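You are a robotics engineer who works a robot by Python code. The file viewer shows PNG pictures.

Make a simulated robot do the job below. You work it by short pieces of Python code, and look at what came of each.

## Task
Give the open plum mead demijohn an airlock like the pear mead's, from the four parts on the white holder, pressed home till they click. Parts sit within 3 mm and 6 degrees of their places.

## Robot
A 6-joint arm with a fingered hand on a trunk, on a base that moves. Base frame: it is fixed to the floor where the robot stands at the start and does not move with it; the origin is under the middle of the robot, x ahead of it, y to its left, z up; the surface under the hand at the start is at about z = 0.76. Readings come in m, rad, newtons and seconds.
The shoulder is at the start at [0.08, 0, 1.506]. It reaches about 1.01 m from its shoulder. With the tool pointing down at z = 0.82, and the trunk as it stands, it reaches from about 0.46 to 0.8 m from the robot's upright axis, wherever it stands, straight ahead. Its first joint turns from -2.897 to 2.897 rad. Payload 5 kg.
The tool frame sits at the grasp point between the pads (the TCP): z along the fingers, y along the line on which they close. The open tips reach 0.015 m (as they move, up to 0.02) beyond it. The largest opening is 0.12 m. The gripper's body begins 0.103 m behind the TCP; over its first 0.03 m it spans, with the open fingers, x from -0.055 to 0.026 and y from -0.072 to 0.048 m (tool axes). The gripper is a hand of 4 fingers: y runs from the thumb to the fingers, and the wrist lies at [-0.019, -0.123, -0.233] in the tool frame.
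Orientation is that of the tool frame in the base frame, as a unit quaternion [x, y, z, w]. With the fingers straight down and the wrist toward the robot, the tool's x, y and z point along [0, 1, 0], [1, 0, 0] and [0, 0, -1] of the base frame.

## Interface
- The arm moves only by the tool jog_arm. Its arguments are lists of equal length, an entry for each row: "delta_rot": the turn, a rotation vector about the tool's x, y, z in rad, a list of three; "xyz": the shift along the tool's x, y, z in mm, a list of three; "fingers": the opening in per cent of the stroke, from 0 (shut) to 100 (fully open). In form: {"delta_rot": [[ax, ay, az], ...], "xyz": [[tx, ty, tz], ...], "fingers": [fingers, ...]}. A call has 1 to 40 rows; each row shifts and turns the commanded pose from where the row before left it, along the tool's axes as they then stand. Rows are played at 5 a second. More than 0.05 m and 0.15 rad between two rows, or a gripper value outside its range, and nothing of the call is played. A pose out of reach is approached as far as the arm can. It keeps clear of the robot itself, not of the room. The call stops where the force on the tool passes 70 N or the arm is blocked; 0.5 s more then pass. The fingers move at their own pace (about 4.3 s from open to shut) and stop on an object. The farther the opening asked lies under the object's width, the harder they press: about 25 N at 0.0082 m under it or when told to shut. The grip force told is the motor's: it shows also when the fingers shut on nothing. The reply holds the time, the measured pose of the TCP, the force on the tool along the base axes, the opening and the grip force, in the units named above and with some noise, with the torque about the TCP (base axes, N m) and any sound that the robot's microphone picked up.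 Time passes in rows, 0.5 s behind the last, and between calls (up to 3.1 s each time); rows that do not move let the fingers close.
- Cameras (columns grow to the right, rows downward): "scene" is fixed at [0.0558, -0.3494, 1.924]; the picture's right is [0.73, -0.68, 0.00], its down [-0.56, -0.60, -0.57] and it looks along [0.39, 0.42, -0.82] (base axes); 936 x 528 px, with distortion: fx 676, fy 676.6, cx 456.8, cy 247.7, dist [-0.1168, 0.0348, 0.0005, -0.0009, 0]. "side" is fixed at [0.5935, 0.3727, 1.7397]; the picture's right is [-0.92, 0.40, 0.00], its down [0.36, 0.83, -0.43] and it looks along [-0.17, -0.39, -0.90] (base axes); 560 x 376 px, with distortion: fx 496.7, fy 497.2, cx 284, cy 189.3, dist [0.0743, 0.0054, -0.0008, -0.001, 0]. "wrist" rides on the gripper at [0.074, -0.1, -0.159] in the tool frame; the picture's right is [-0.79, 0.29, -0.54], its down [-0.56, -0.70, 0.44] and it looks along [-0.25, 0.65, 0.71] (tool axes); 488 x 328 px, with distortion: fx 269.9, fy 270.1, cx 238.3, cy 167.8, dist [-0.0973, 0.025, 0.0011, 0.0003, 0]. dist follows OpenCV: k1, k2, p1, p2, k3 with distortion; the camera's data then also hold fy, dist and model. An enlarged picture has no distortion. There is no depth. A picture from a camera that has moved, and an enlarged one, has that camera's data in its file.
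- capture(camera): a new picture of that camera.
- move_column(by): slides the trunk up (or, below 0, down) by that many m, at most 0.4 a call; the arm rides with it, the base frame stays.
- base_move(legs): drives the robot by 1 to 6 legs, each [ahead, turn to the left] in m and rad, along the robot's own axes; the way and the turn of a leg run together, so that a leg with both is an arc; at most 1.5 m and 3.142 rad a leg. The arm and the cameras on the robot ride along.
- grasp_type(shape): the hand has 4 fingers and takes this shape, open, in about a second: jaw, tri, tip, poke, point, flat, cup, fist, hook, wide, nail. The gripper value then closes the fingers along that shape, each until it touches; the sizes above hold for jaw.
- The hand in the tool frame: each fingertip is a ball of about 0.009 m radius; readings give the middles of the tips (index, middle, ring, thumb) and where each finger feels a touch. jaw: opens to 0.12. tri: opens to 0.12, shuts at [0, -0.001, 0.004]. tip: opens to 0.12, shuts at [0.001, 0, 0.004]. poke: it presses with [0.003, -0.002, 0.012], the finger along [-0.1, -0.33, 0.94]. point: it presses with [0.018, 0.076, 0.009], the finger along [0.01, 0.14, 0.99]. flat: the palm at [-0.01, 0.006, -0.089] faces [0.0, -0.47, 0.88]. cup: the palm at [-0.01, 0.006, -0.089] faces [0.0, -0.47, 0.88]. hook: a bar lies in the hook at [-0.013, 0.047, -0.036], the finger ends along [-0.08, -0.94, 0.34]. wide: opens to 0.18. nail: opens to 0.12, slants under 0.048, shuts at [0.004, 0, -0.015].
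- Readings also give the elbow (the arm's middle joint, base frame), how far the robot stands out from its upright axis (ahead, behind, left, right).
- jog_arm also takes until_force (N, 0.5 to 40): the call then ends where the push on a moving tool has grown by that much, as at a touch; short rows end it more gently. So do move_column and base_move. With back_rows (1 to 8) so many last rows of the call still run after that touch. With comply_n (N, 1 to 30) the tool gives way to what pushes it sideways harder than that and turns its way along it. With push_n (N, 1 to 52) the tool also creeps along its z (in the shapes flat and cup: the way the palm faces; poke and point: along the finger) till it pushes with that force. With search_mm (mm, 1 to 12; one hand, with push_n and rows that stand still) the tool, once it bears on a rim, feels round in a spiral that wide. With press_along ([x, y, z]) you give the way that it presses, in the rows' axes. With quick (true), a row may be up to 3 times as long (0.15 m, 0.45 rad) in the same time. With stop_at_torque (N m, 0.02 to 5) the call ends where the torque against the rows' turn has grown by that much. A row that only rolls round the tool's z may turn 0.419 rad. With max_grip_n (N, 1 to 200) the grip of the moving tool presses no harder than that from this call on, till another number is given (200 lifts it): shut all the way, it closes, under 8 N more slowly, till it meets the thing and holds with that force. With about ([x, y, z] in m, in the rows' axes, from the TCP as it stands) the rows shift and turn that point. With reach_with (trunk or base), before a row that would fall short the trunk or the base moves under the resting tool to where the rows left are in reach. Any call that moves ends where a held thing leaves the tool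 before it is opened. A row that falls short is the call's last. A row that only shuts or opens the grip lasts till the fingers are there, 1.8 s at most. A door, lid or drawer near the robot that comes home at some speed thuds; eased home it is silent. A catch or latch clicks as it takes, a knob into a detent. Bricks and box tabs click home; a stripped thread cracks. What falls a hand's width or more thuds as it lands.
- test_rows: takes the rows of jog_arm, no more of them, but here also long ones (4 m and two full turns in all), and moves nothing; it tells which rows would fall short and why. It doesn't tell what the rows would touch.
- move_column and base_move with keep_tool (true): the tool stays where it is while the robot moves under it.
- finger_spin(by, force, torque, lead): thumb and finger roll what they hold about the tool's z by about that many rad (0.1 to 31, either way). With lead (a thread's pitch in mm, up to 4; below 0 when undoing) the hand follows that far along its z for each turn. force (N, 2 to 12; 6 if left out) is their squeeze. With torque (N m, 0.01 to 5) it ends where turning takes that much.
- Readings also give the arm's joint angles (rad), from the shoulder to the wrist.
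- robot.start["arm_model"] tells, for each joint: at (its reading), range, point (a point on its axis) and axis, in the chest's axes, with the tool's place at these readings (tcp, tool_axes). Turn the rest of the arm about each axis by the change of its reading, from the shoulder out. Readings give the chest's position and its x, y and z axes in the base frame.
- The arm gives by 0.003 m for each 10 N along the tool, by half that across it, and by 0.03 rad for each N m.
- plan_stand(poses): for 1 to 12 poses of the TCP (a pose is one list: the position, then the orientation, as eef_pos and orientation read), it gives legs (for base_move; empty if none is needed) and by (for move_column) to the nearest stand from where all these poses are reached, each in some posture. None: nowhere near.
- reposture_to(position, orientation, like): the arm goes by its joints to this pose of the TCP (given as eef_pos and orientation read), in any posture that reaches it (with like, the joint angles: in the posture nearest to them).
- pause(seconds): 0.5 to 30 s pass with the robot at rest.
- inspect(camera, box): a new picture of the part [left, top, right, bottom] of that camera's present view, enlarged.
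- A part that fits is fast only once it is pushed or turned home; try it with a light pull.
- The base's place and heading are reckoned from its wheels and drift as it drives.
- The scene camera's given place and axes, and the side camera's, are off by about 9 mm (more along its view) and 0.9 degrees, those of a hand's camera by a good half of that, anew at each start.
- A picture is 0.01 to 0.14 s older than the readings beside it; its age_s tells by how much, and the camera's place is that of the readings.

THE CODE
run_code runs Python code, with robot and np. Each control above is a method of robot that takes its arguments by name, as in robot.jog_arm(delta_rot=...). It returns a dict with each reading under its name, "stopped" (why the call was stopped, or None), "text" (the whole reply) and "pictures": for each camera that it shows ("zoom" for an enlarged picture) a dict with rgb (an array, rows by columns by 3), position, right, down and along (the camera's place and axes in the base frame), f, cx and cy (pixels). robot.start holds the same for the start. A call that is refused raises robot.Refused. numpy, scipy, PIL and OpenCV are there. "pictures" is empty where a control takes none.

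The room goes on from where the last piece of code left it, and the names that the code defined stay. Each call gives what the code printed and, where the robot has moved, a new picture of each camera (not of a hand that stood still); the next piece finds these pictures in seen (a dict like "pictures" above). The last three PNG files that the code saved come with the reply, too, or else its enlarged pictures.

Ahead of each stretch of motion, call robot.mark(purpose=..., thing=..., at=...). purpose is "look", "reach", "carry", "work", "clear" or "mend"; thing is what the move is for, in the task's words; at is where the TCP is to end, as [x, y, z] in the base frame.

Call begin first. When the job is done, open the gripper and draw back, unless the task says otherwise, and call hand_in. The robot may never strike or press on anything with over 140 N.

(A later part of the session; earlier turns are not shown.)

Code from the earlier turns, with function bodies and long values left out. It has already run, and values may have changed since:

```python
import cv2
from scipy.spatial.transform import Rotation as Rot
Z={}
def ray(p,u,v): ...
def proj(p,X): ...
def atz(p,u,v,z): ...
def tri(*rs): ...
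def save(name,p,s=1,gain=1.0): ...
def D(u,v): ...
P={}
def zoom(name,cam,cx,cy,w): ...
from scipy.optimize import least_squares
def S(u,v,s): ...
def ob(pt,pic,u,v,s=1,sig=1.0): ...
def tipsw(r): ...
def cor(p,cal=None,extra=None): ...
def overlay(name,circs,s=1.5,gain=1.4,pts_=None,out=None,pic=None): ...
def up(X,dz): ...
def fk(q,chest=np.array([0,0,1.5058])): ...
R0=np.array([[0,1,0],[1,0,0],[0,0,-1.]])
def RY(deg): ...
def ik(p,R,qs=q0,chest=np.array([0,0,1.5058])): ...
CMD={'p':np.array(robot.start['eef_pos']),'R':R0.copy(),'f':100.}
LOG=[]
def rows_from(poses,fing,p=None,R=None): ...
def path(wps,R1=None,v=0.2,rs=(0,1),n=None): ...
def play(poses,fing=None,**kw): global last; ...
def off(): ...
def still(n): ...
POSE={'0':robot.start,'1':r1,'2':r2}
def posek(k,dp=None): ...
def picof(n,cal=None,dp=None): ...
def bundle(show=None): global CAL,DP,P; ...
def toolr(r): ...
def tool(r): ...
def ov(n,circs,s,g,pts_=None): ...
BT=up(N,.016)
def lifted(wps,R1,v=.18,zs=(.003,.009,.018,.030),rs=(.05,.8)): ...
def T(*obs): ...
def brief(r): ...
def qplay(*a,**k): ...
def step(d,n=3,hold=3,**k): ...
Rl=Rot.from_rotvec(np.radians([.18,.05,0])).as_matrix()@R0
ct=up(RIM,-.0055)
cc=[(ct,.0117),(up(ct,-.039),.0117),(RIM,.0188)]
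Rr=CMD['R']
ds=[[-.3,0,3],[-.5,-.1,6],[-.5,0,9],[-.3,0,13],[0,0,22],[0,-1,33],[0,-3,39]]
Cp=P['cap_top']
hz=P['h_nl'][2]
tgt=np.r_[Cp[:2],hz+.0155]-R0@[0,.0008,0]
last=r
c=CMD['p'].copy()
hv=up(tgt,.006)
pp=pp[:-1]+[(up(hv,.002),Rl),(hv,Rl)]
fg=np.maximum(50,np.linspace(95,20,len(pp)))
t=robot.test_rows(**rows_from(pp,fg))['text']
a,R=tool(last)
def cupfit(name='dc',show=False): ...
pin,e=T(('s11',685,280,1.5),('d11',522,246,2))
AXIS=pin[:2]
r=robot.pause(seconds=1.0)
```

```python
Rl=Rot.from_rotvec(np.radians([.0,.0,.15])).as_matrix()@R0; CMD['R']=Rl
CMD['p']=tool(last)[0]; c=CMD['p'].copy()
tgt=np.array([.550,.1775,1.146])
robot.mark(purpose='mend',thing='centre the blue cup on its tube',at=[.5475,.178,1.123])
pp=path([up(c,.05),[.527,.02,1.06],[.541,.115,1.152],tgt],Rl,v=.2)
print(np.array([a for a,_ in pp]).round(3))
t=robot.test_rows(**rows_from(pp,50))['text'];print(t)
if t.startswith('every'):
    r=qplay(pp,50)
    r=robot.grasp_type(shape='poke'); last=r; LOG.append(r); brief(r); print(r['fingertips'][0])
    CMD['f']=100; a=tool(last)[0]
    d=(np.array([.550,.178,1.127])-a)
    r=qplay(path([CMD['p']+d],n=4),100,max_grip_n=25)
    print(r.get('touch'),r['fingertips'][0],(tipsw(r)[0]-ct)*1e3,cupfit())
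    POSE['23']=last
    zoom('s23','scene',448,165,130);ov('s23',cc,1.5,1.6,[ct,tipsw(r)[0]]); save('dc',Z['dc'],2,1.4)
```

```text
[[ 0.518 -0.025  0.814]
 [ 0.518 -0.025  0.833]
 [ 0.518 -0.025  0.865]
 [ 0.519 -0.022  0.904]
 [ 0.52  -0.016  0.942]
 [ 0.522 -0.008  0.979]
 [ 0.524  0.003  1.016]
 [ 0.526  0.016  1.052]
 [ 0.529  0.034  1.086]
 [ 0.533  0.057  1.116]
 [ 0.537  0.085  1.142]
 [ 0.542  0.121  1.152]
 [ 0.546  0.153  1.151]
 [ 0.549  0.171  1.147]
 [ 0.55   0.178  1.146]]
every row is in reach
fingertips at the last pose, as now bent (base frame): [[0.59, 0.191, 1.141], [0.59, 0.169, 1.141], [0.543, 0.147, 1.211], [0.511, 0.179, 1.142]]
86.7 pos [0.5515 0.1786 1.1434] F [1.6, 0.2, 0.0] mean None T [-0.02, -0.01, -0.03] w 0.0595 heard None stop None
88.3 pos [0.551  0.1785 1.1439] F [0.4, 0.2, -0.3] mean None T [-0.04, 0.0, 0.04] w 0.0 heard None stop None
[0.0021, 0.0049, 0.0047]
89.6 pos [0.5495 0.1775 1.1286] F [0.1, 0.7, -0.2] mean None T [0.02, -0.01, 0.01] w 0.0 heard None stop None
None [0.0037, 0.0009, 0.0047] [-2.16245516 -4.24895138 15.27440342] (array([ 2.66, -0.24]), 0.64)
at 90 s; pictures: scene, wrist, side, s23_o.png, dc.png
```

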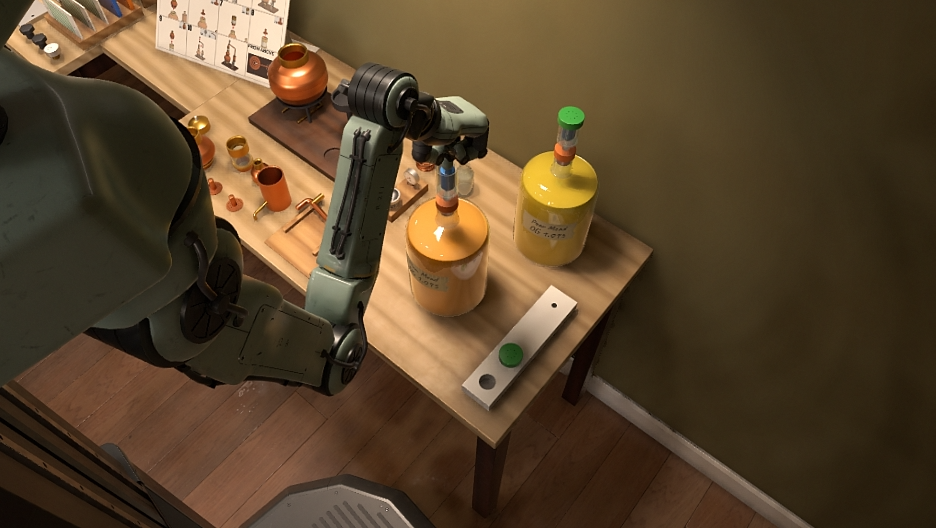

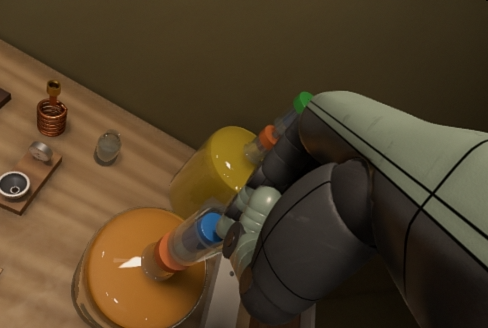

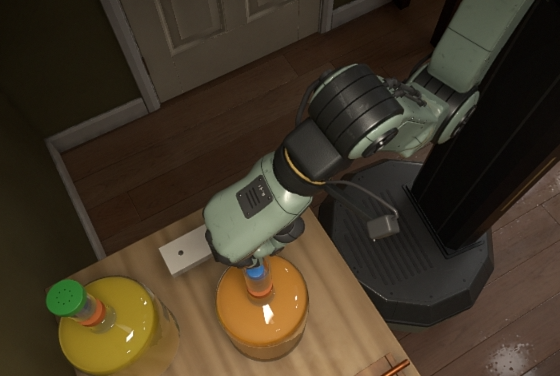

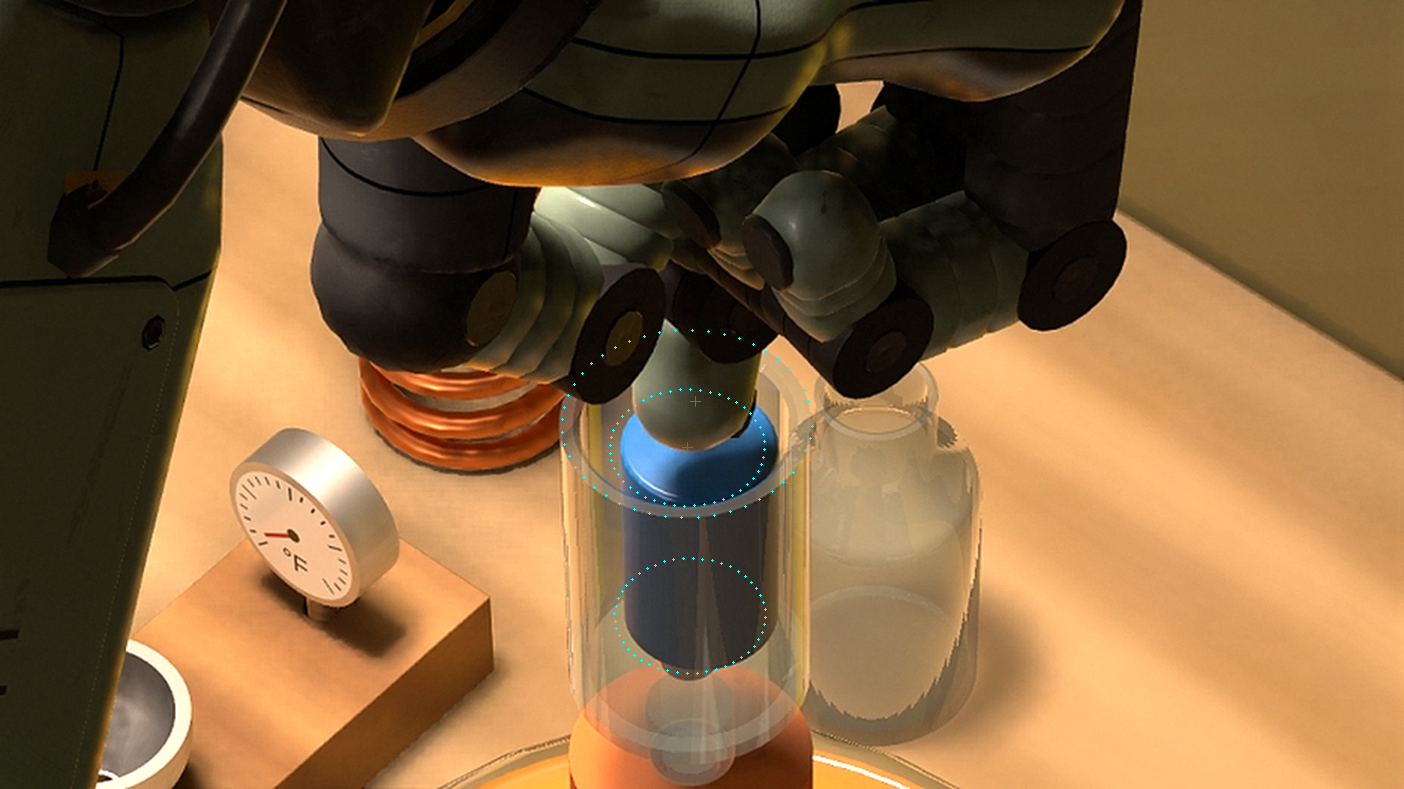

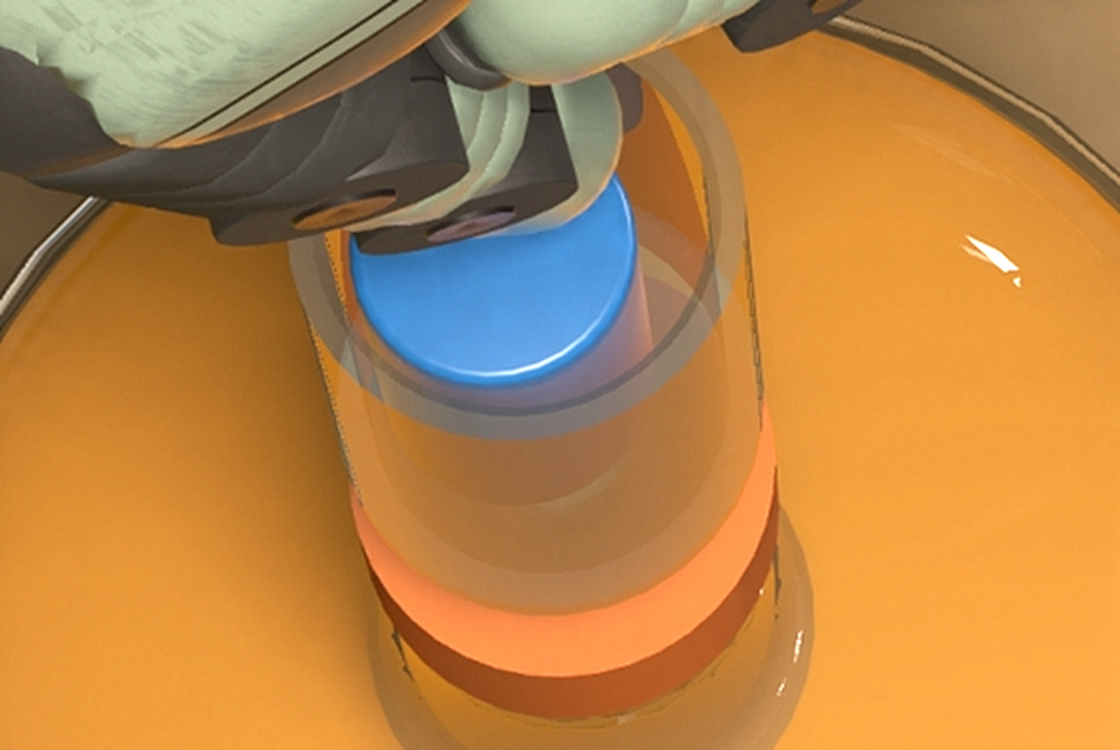

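```python
r=step([.7,.6,-4.6],3,2); print(r.get('touch'),cupfit())
for i in range(3):
    if last['mean force'][2]>.7 : break
    r=step([0,0,-.7],1,2); print(r.get('touch'),cupfit())
if last['mean force'][2]>.7 and last['mean force'][2]<3.5:
    r=step([-2.3,.25,0],3,2); print(r.get('touch'),cupfit())
zoom('s23','scene',448,165,130);ov('s23',cc,1.5,1.6,[ct,tipsw(r)[0]]); save('dc',Z['dc'],2,1.4)
```

```text
90.6 pos [0.5506 0.1788 1.125 ] F [-0.3, 0.3, 0.4] mean [0.01, -0.2, 0.23] T [0.0, 0.0, 0.0] w 0.0 heard None stop None
None (array([ 2.67, -0.25]), 0.6)
91.3 pos [0.5511 0.179  1.1242] F [0.5, 0.0, -0.8] mean [0.22, 0.33, 0.16] T [0.03, 0.03, -0.02] w 0.0 heard None stop None
None (array([ 2.66, -0.25]), 0.6)
92.0 pos [0.5512 0.179  1.1231] F [-0.6, 0.3, 0.2] mean [-0.14, 0.15, -0.03] T [0.03, 0.03, 0.04] w 0.0 heard None stop None
None (array([ 2.67, -0.25]), 0.59)
92.7 pos [0.5513 0.1792 1.122 ] F [-0.1, -0.4, 0.0] mean [0.44, -0.52, 0.31] T [-0.02, 0.02, -0.01] w 0.0 heard None stop None
[[0.007, 0.0045, 0.0144], None, None, None] (array([ 2.71, -0.19]), 0.59)
at 93 s; pictures: scene, wrist, side, s23_o.png, dc.png
```

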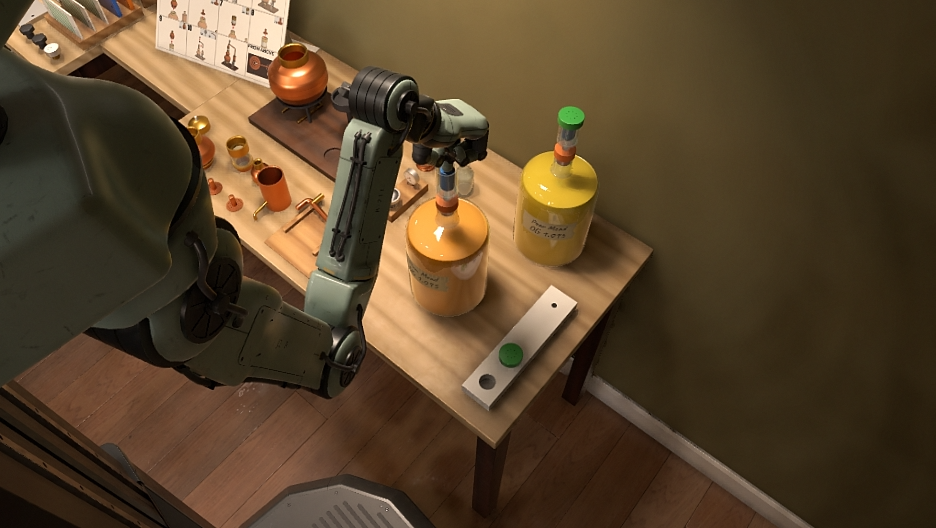

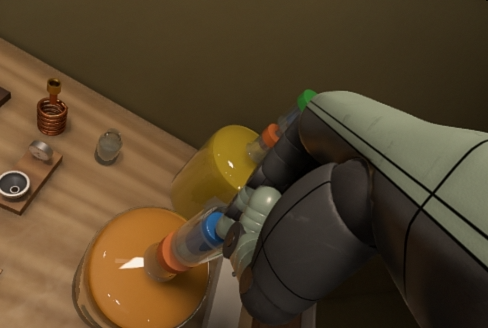

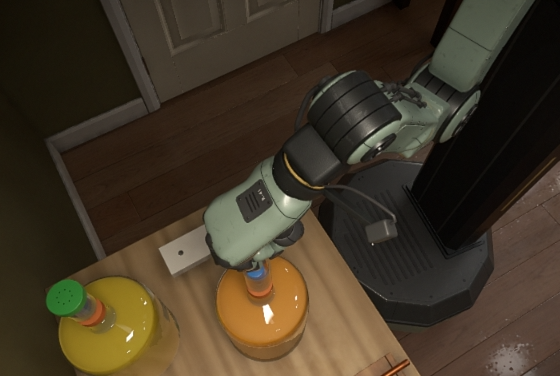

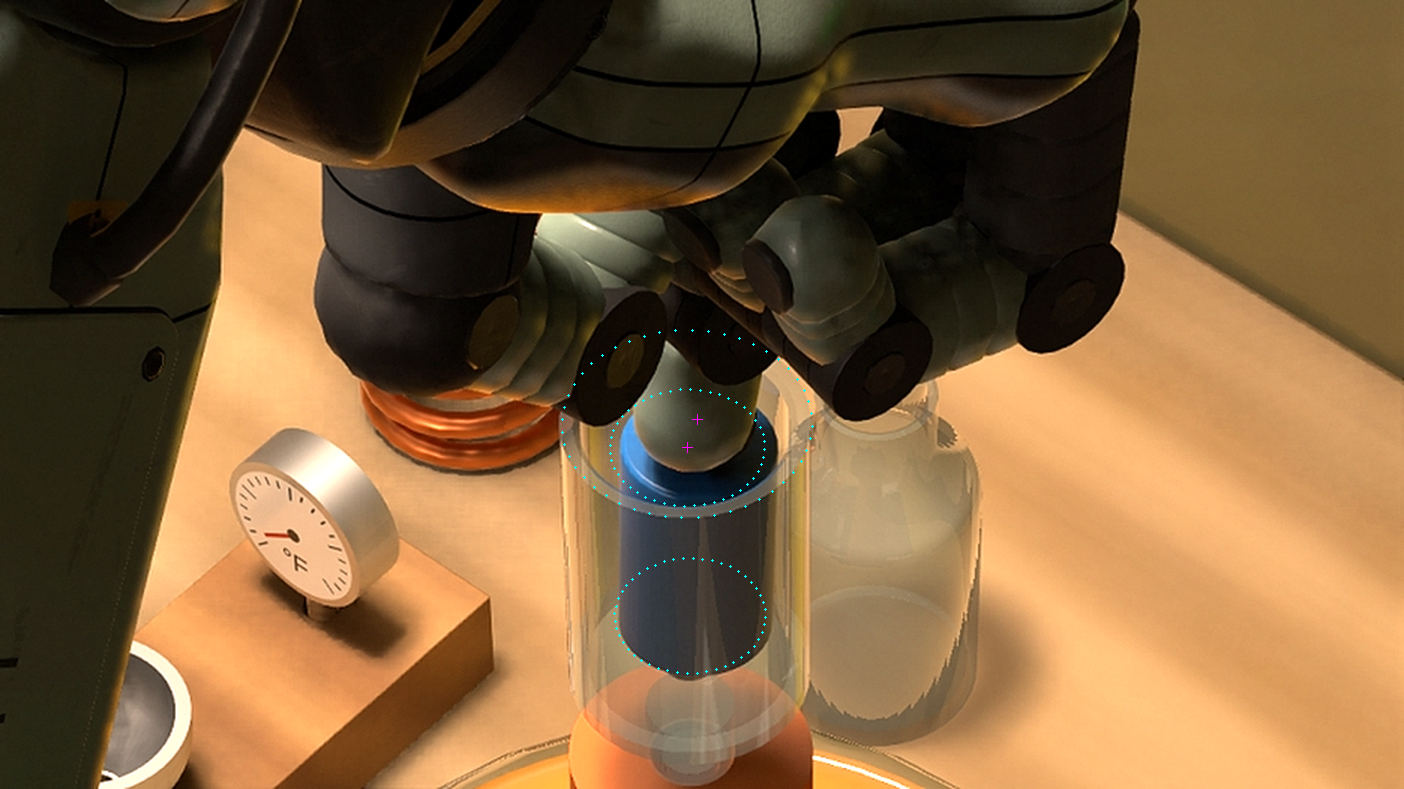

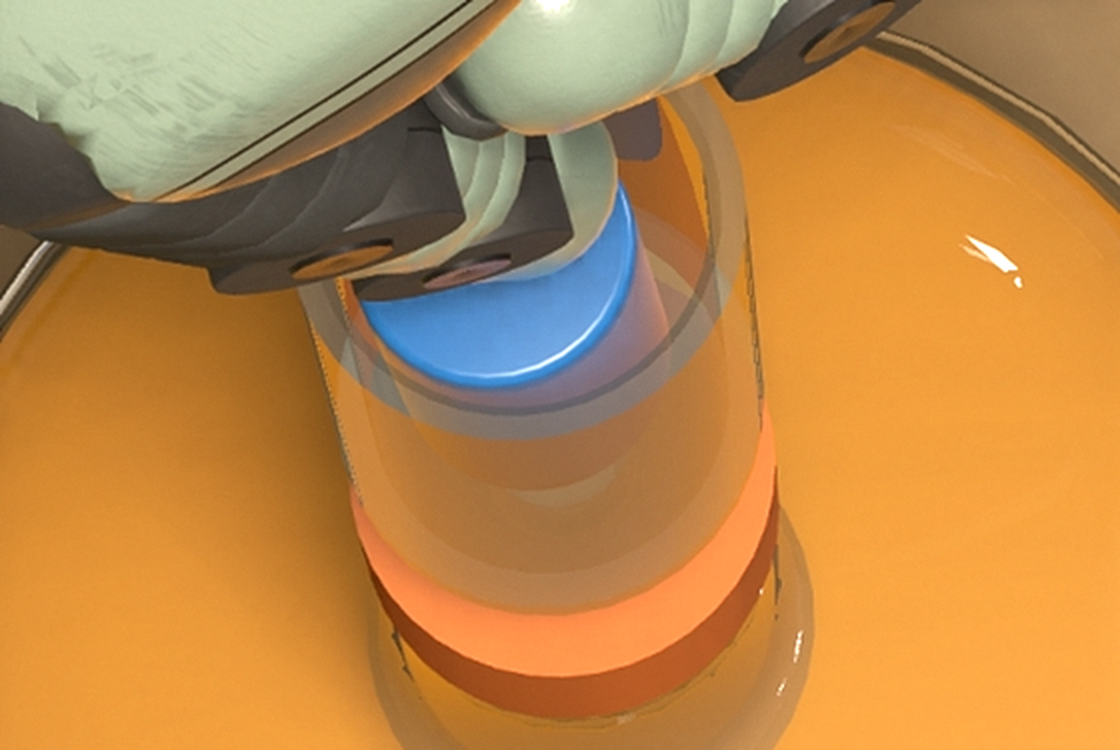

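```python
r=step([-2.6,0.1,-.2],3,2); print(r.get('touch'),cupfit())
zoom('s23','scene',448,165,130);ov('s23',cc,1,1.6,[ct,tipsw(r)[0]]); ov('dc',cc,1.5,1.4)
```

```text
93.8 pos [0.5481 0.1793 1.1214] F [-0.3, 0.3, 2.4] mean [-0.32, 0.07, 2.38] T [0.03, -0.01, -0.02] w 0.0 heard None stop None
[[0.0077, 0.0047, 0.0145], None, None, None] (array([ 1.88, -0.32]), 0.59)
at 94 s; pictures: scene, wrist, side, s23_o.png, dc_o.png
```

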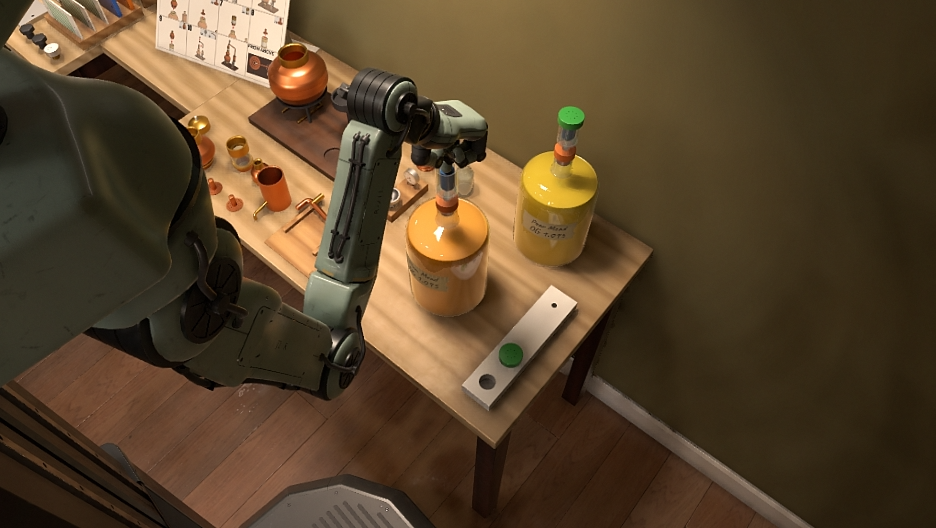

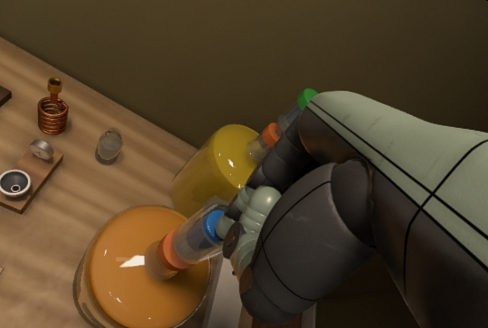

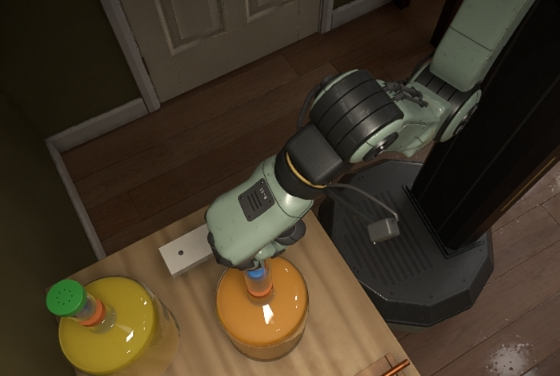

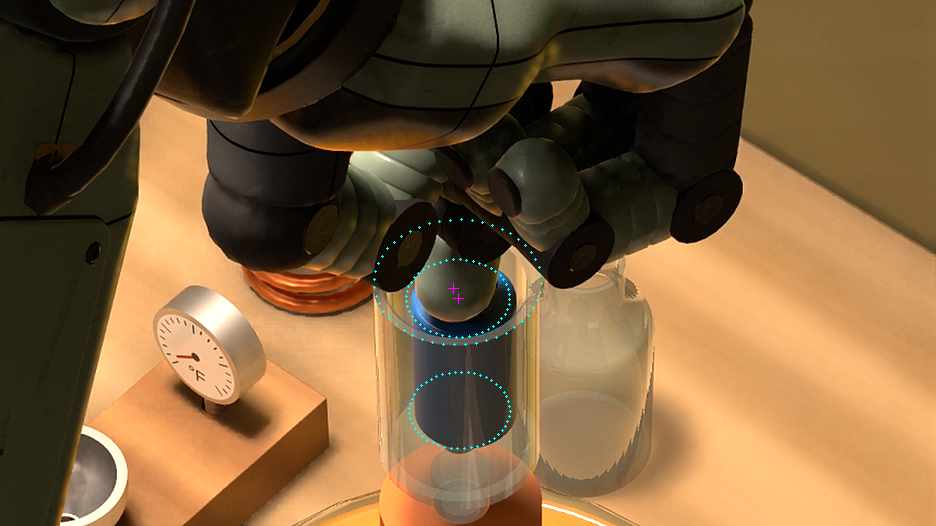

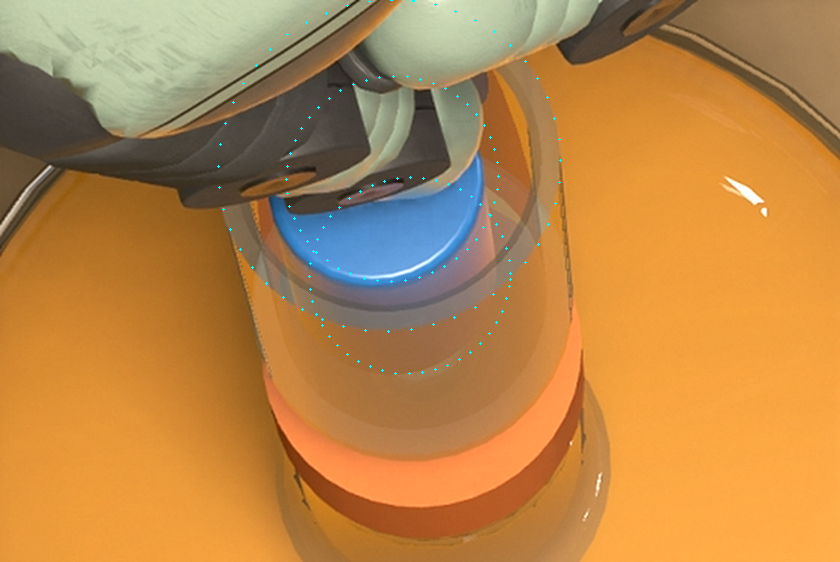

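```python
r=step([-1.9,0.1,.2],2,2); print(r.get('touch'),r['fingertips'][0],(tipsw(r)[0]-ct)*1e3,cupfit())
zoom('s23','scene',448,165,130);ov('s23',cc,1,1.6,[ct,tipsw(r)[0]]); ov('dc',cc,1.5,1.4)
```

```text
95.9 pos [0.5446 0.1791 1.1216] F [0.7, -0.5, -0.6] mean [0.07, -0.17, 0.18] T [-0.01, -0.01, 0.01] w 0.0 heard None stop None
None [0.0039, -0.0005, 0.0032] [-8.45763506 -2.47723422  9.84107024] (array([ 1.77, -0.32]), 0.58)
at 96 s; pictures: scene, wrist, side, s23_o.png, dc_o.png
```

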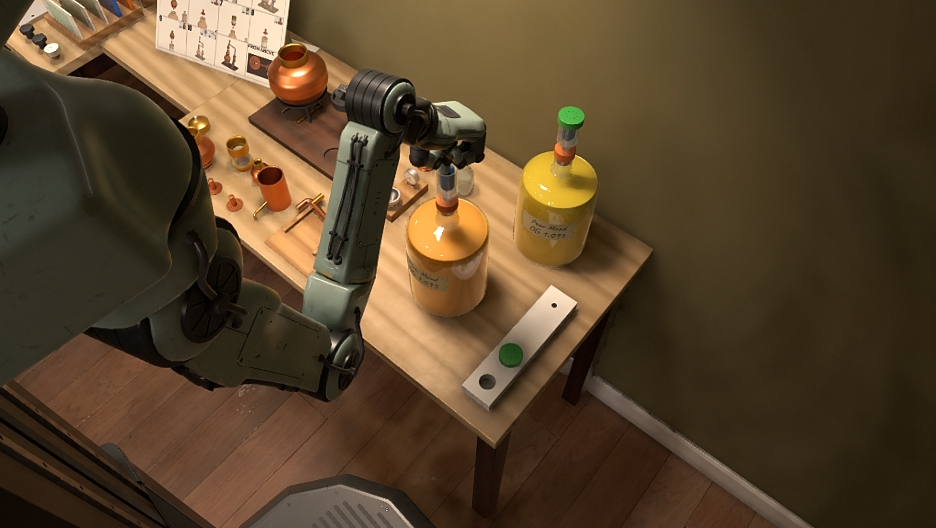

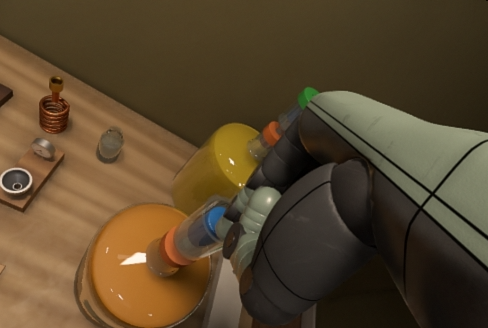

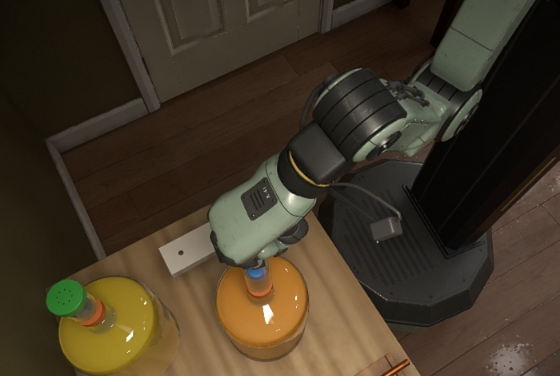

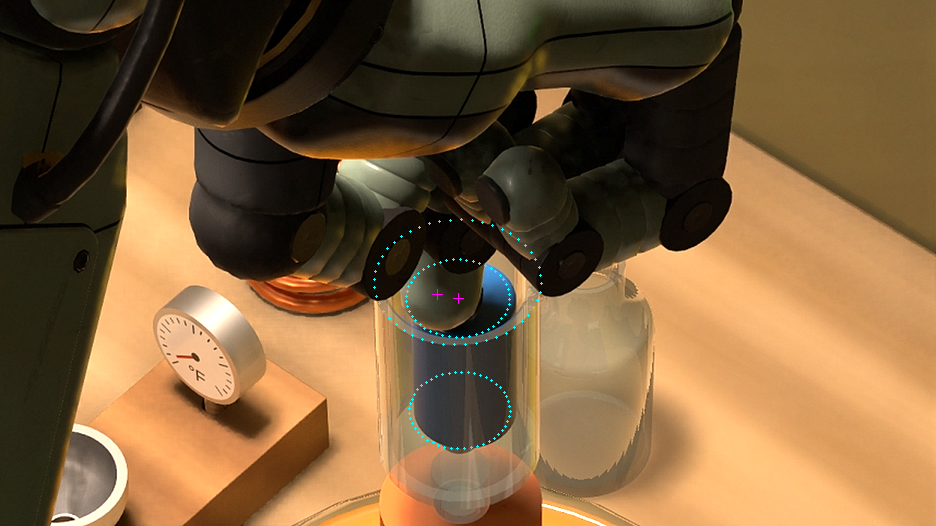

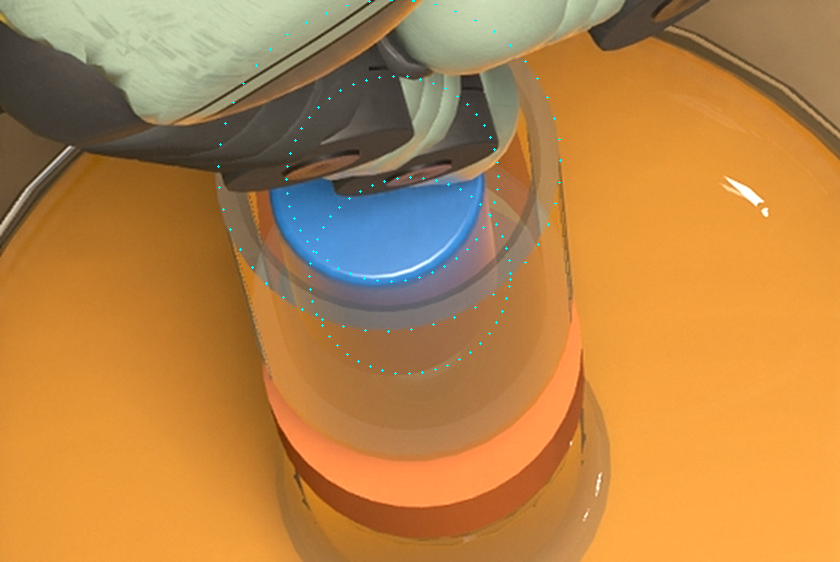

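```python
c=CMD['p'].copy(); Rr=CMD['R']
ds=[[0,0,1.5],[3,-.3,3],[5.5,-.5,2],[5.5,-.5,.3],[4.8,-.4,-.7],[3.5,-.3,-.9],[2.2,-.2,-.9],[2.2,-.2,-.9],[2.2,-.2,-.9]]
r=qplay([(c+np.array(d)*1e-3,Rr) for d in ds],100)
print(r.get('touch'),r['fingertips'][0],(tipsw(r)[0]-ct)*1e3,cupfit())
zoom('s23','scene',448,165,130);ov('s23',cc,1,1.6,[ct,tipsw(r)[0]]); ov('dc',cc,1.5,1.4)
```

```text
97.8 pos [0.5488 0.1794 1.1214] F [-0.3, 0.3, 2.8] mean [-0.23, -0.07, 2.15] T [0.01, -0.03, 0.02] w 0.0 heard None stop None
[[0.0065, 0.0058, 0.0137], None, None, None] [0.004, 0.0014, 0.0043] [-2.34095553 -2.10826079  8.50927893] (array([ 2.13, -0.55]), 0.15)
at 98 s; pictures: scene, wrist, side, s23_o.png, dc_o.png
```

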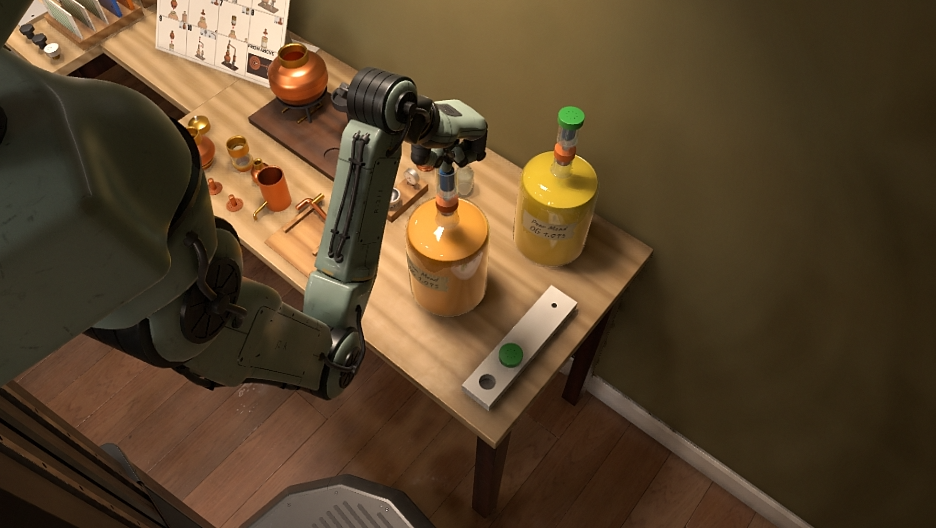

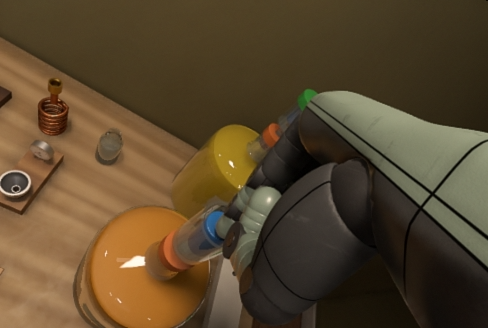

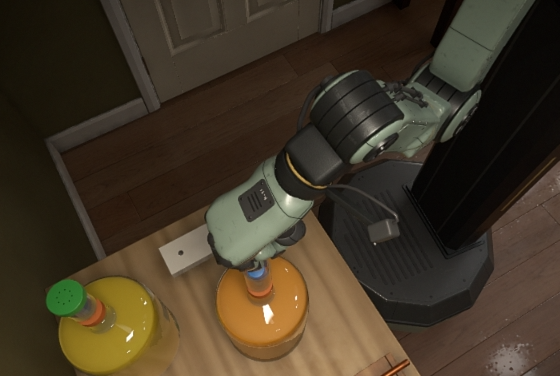

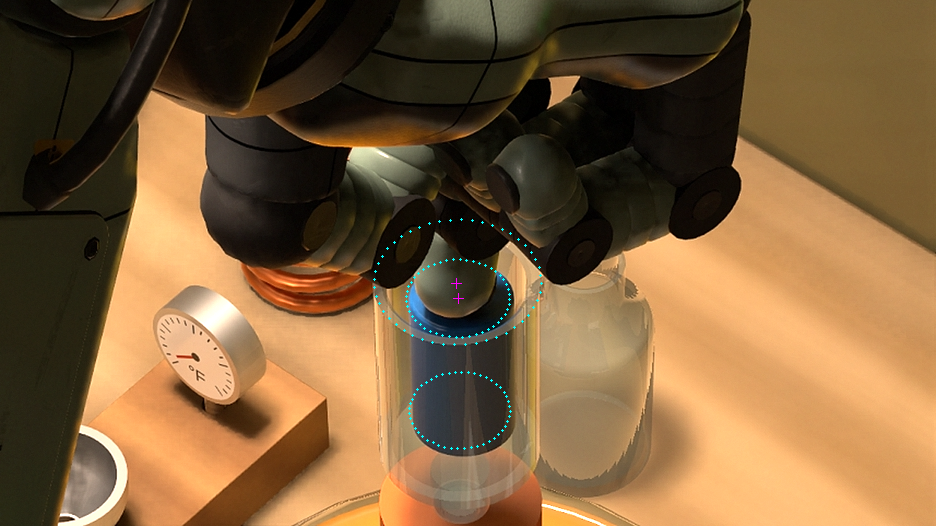

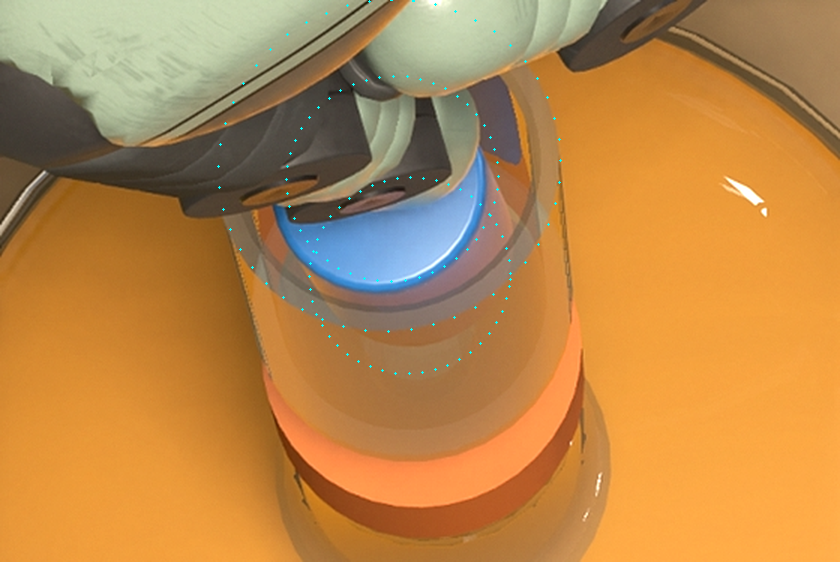

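```python
c=CMD['p'].copy()
ds=[[-.6,-.4,0],[-1.2,-.7,.2],[-1.5,-.8,1.5],[-1.5,-.8,4],[-1,-.8,8]]
r=qplay([(c+np.array(d)*1e-3,Rr) for d in ds],100)
print(r.get('touch'),r['fingertips'][0],(tipsw(r)[0]-ct)*1e3,cupfit())
zoom('s23','scene',448,165,130);ov('s23',cc,1,1.6,[ct,tipsw(r)[0]]); ov('dc',cc,1.5,1.4)
```

```text
99.1 pos [0.547  0.178  1.1308] F [0.1, 0.3, -0.3] mean None T [-0.01, -0.02, -0.04] w 0.0 heard None stop None
None [0.0041, -0.0002, 0.0025] [-5.70355622 -3.39637995 19.67607437] (array([ 1.41, -0.12]), 0.64)
at 99 s; pictures: scene, wrist, side, s23_o.png, dc_o.png
```

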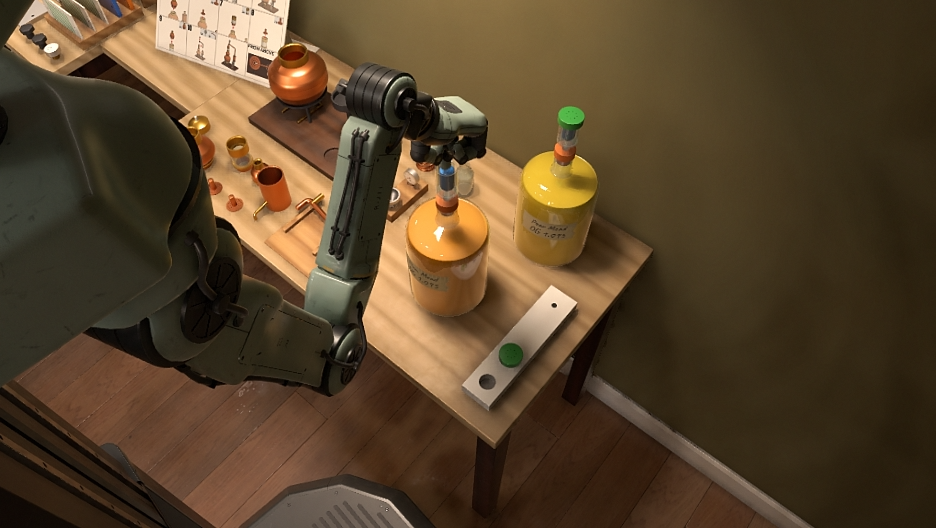

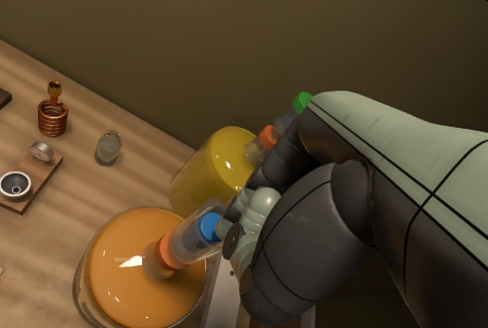

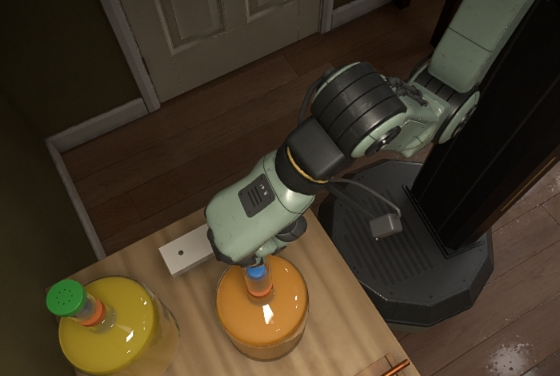

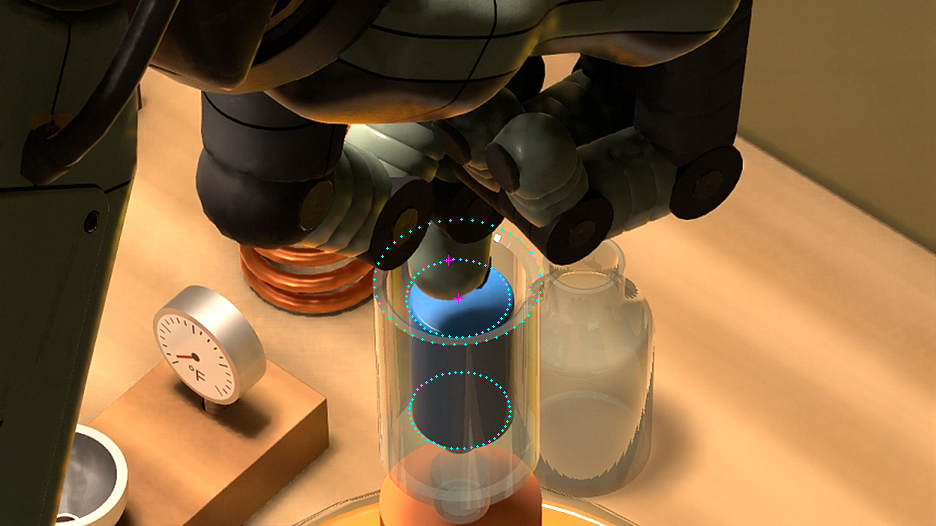

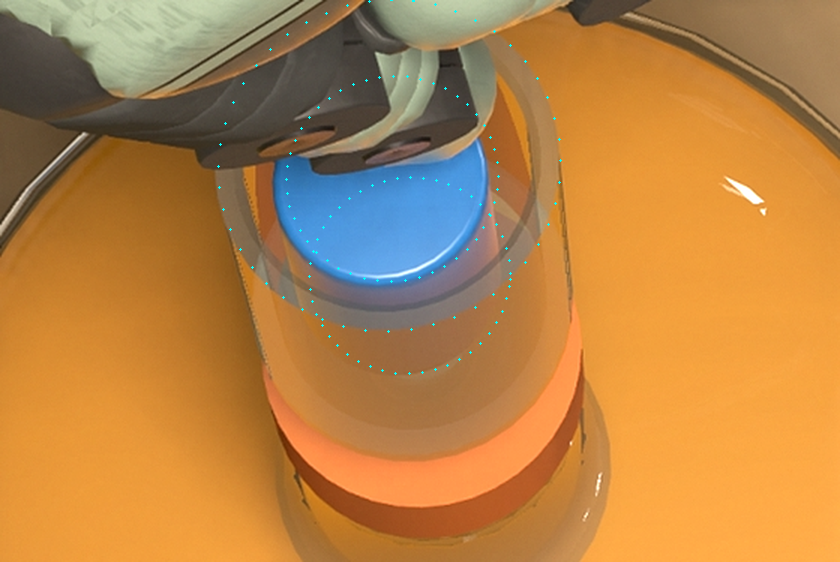

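```python
tgt=np.r_[Cp[:2],hz+.0155]-R0@[0,.0012,0]
robot.mark(purpose='reach',thing='green cap on the white holder',at=tgt.round(4).tolist())
c=CMD['p'].copy()
r=qplay(path([c+[0,-.003,.02]],n=3),100)
r=robot.grasp_type(shape='tri'); last=r; LOG.append(r); brief(r)
CMD['p']=tool(last)[0]+[0,-.002,0]; c=CMD['p'].copy()
hv=up(tgt,.006)
pp=path([c+[-.004,-.06,.006],[.528,.02,1.07],up(tgt,.10),hv],Rl,v=.18)
pp=pp[:-1]+[(up(hv,.002),Rl),(hv,Rl)]
fg=np.maximum(50,np.linspace(95,20,len(pp)))
t=robot.test_rows(**rows_from(pp,fg))['text'];print(t)
if t.startswith('every'): r=qplay(pp,fg,max_grip_n=16)
POSE['24']=last; a,R=tool(last); print(R.T@(Cp-a),tgt-a,cupfit())
zoom('w24','wrist',228,225,170);ov('w24',[(Cp,.022)],2,2,[Cp]+list(tipsw(last)))
ov('dc',cc,1.5,1.4)
```

```text
100.1 pos [0.5461 0.176  1.15  ] F [-0.7, -0.2, 0.3] mean None T [-0.03, 0.01, 0.03] w 0.0 heard None stop None
101.0 pos [0.5463 0.1756 1.1494] F [-0.1, -0.1, -0.4] mean None T [0.0, -0.01, 0.02] w 0.1108 heard None stop None
every row is in reach
fingertips at the last pose, as now bent (base frame): [[0.582, -0.009, 0.801], [0.58, -0.03, 0.802], [0.51, -0.052, 0.872], [0.453, -0.02, 0.804]]
104.6 pos [ 0.5179 -0.0198  0.8072] F [0.0, -0.7, 0.4] mean None T [0.0, 0.0, 0.01] w 0.0595 heard None stop None
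[-0.00148068  0.00100793  0.00757618] [-0.00022006 -0.00147084 -0.00665871] (array([ 1.42, -0.23]), 1.0)
at 105 s; pictures: scene, wrist, side, w24_o.png, dc_o.png
```

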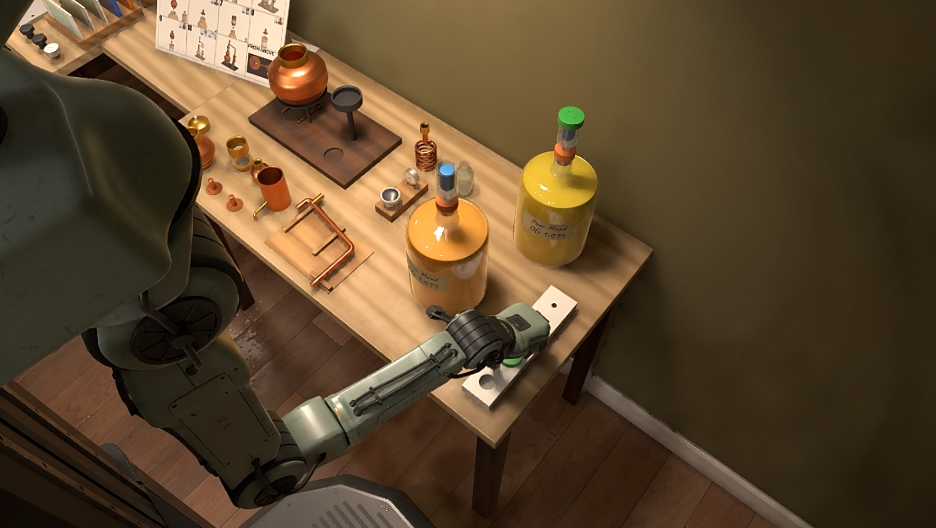

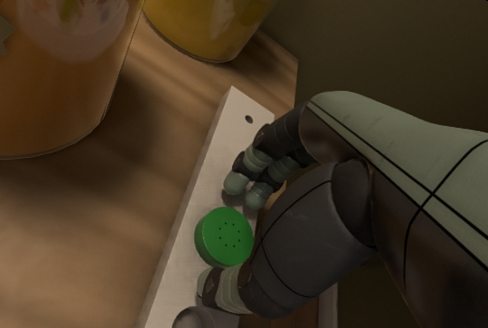

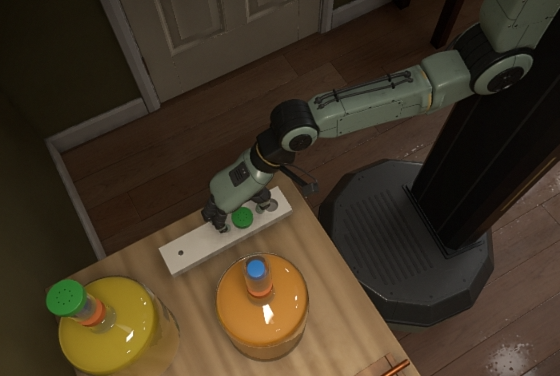

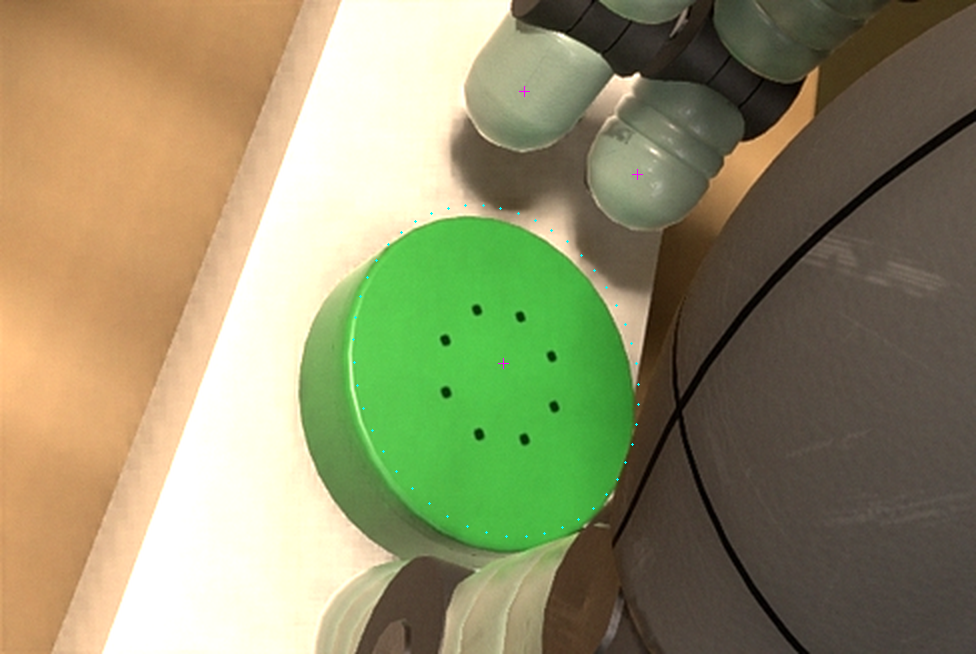

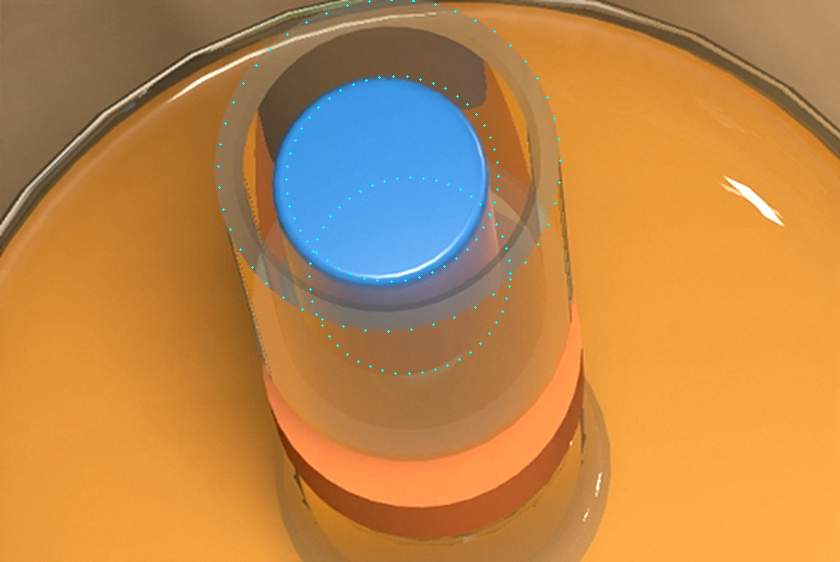

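```python
c=CMD['p'].copy()
r=qplay(path([c+[-.0008,-.0014,-.0075]],n=3),48,until_force=3)
r=qplay(still(2),24,max_grip_n=15); print(r['fingertips'],r.get('touch'),r['finger_force'])
POSE['25']=last
zoom('w25','wrist',228,225,170);ov('w25',[(Cp,.022)],2,2,[Cp]+list(tipsw(last)))
zoom('d25','side',242,215,70);ov('d25',[(Cp,.022)],1.5,1.6,[Cp])
```

```text
105.5 pos [ 0.5183 -0.0204  0.8   ] F [0.7, -0.1, 1.6] mean None T [0.02, 0.0, -0.01] w 0.0582 heard None stop None
107.0 pos [ 0.5167 -0.0208  0.7991] F [0.2, -0.6, 1.1] mean [-0.09, 0.08, 1.97] T [0.03, 0.01, 0.04] w 0.0375 heard None stop None
[[0.011, 0.0261, 0.0049], [-0.0112, 0.0281, 0.0038], [-0.0334, -0.0067, -0.0741], [0.0004, -0.0297, 0.003]] [[0.0084, 0.0195, 0.0049], [-0.0095, 0.0207, 0.004], None, [-0.0006, -0.0234, 0.0045]] 10.0
at 107 s; pictures: scene, wrist, side, w25_o.png, d25_o.png
```

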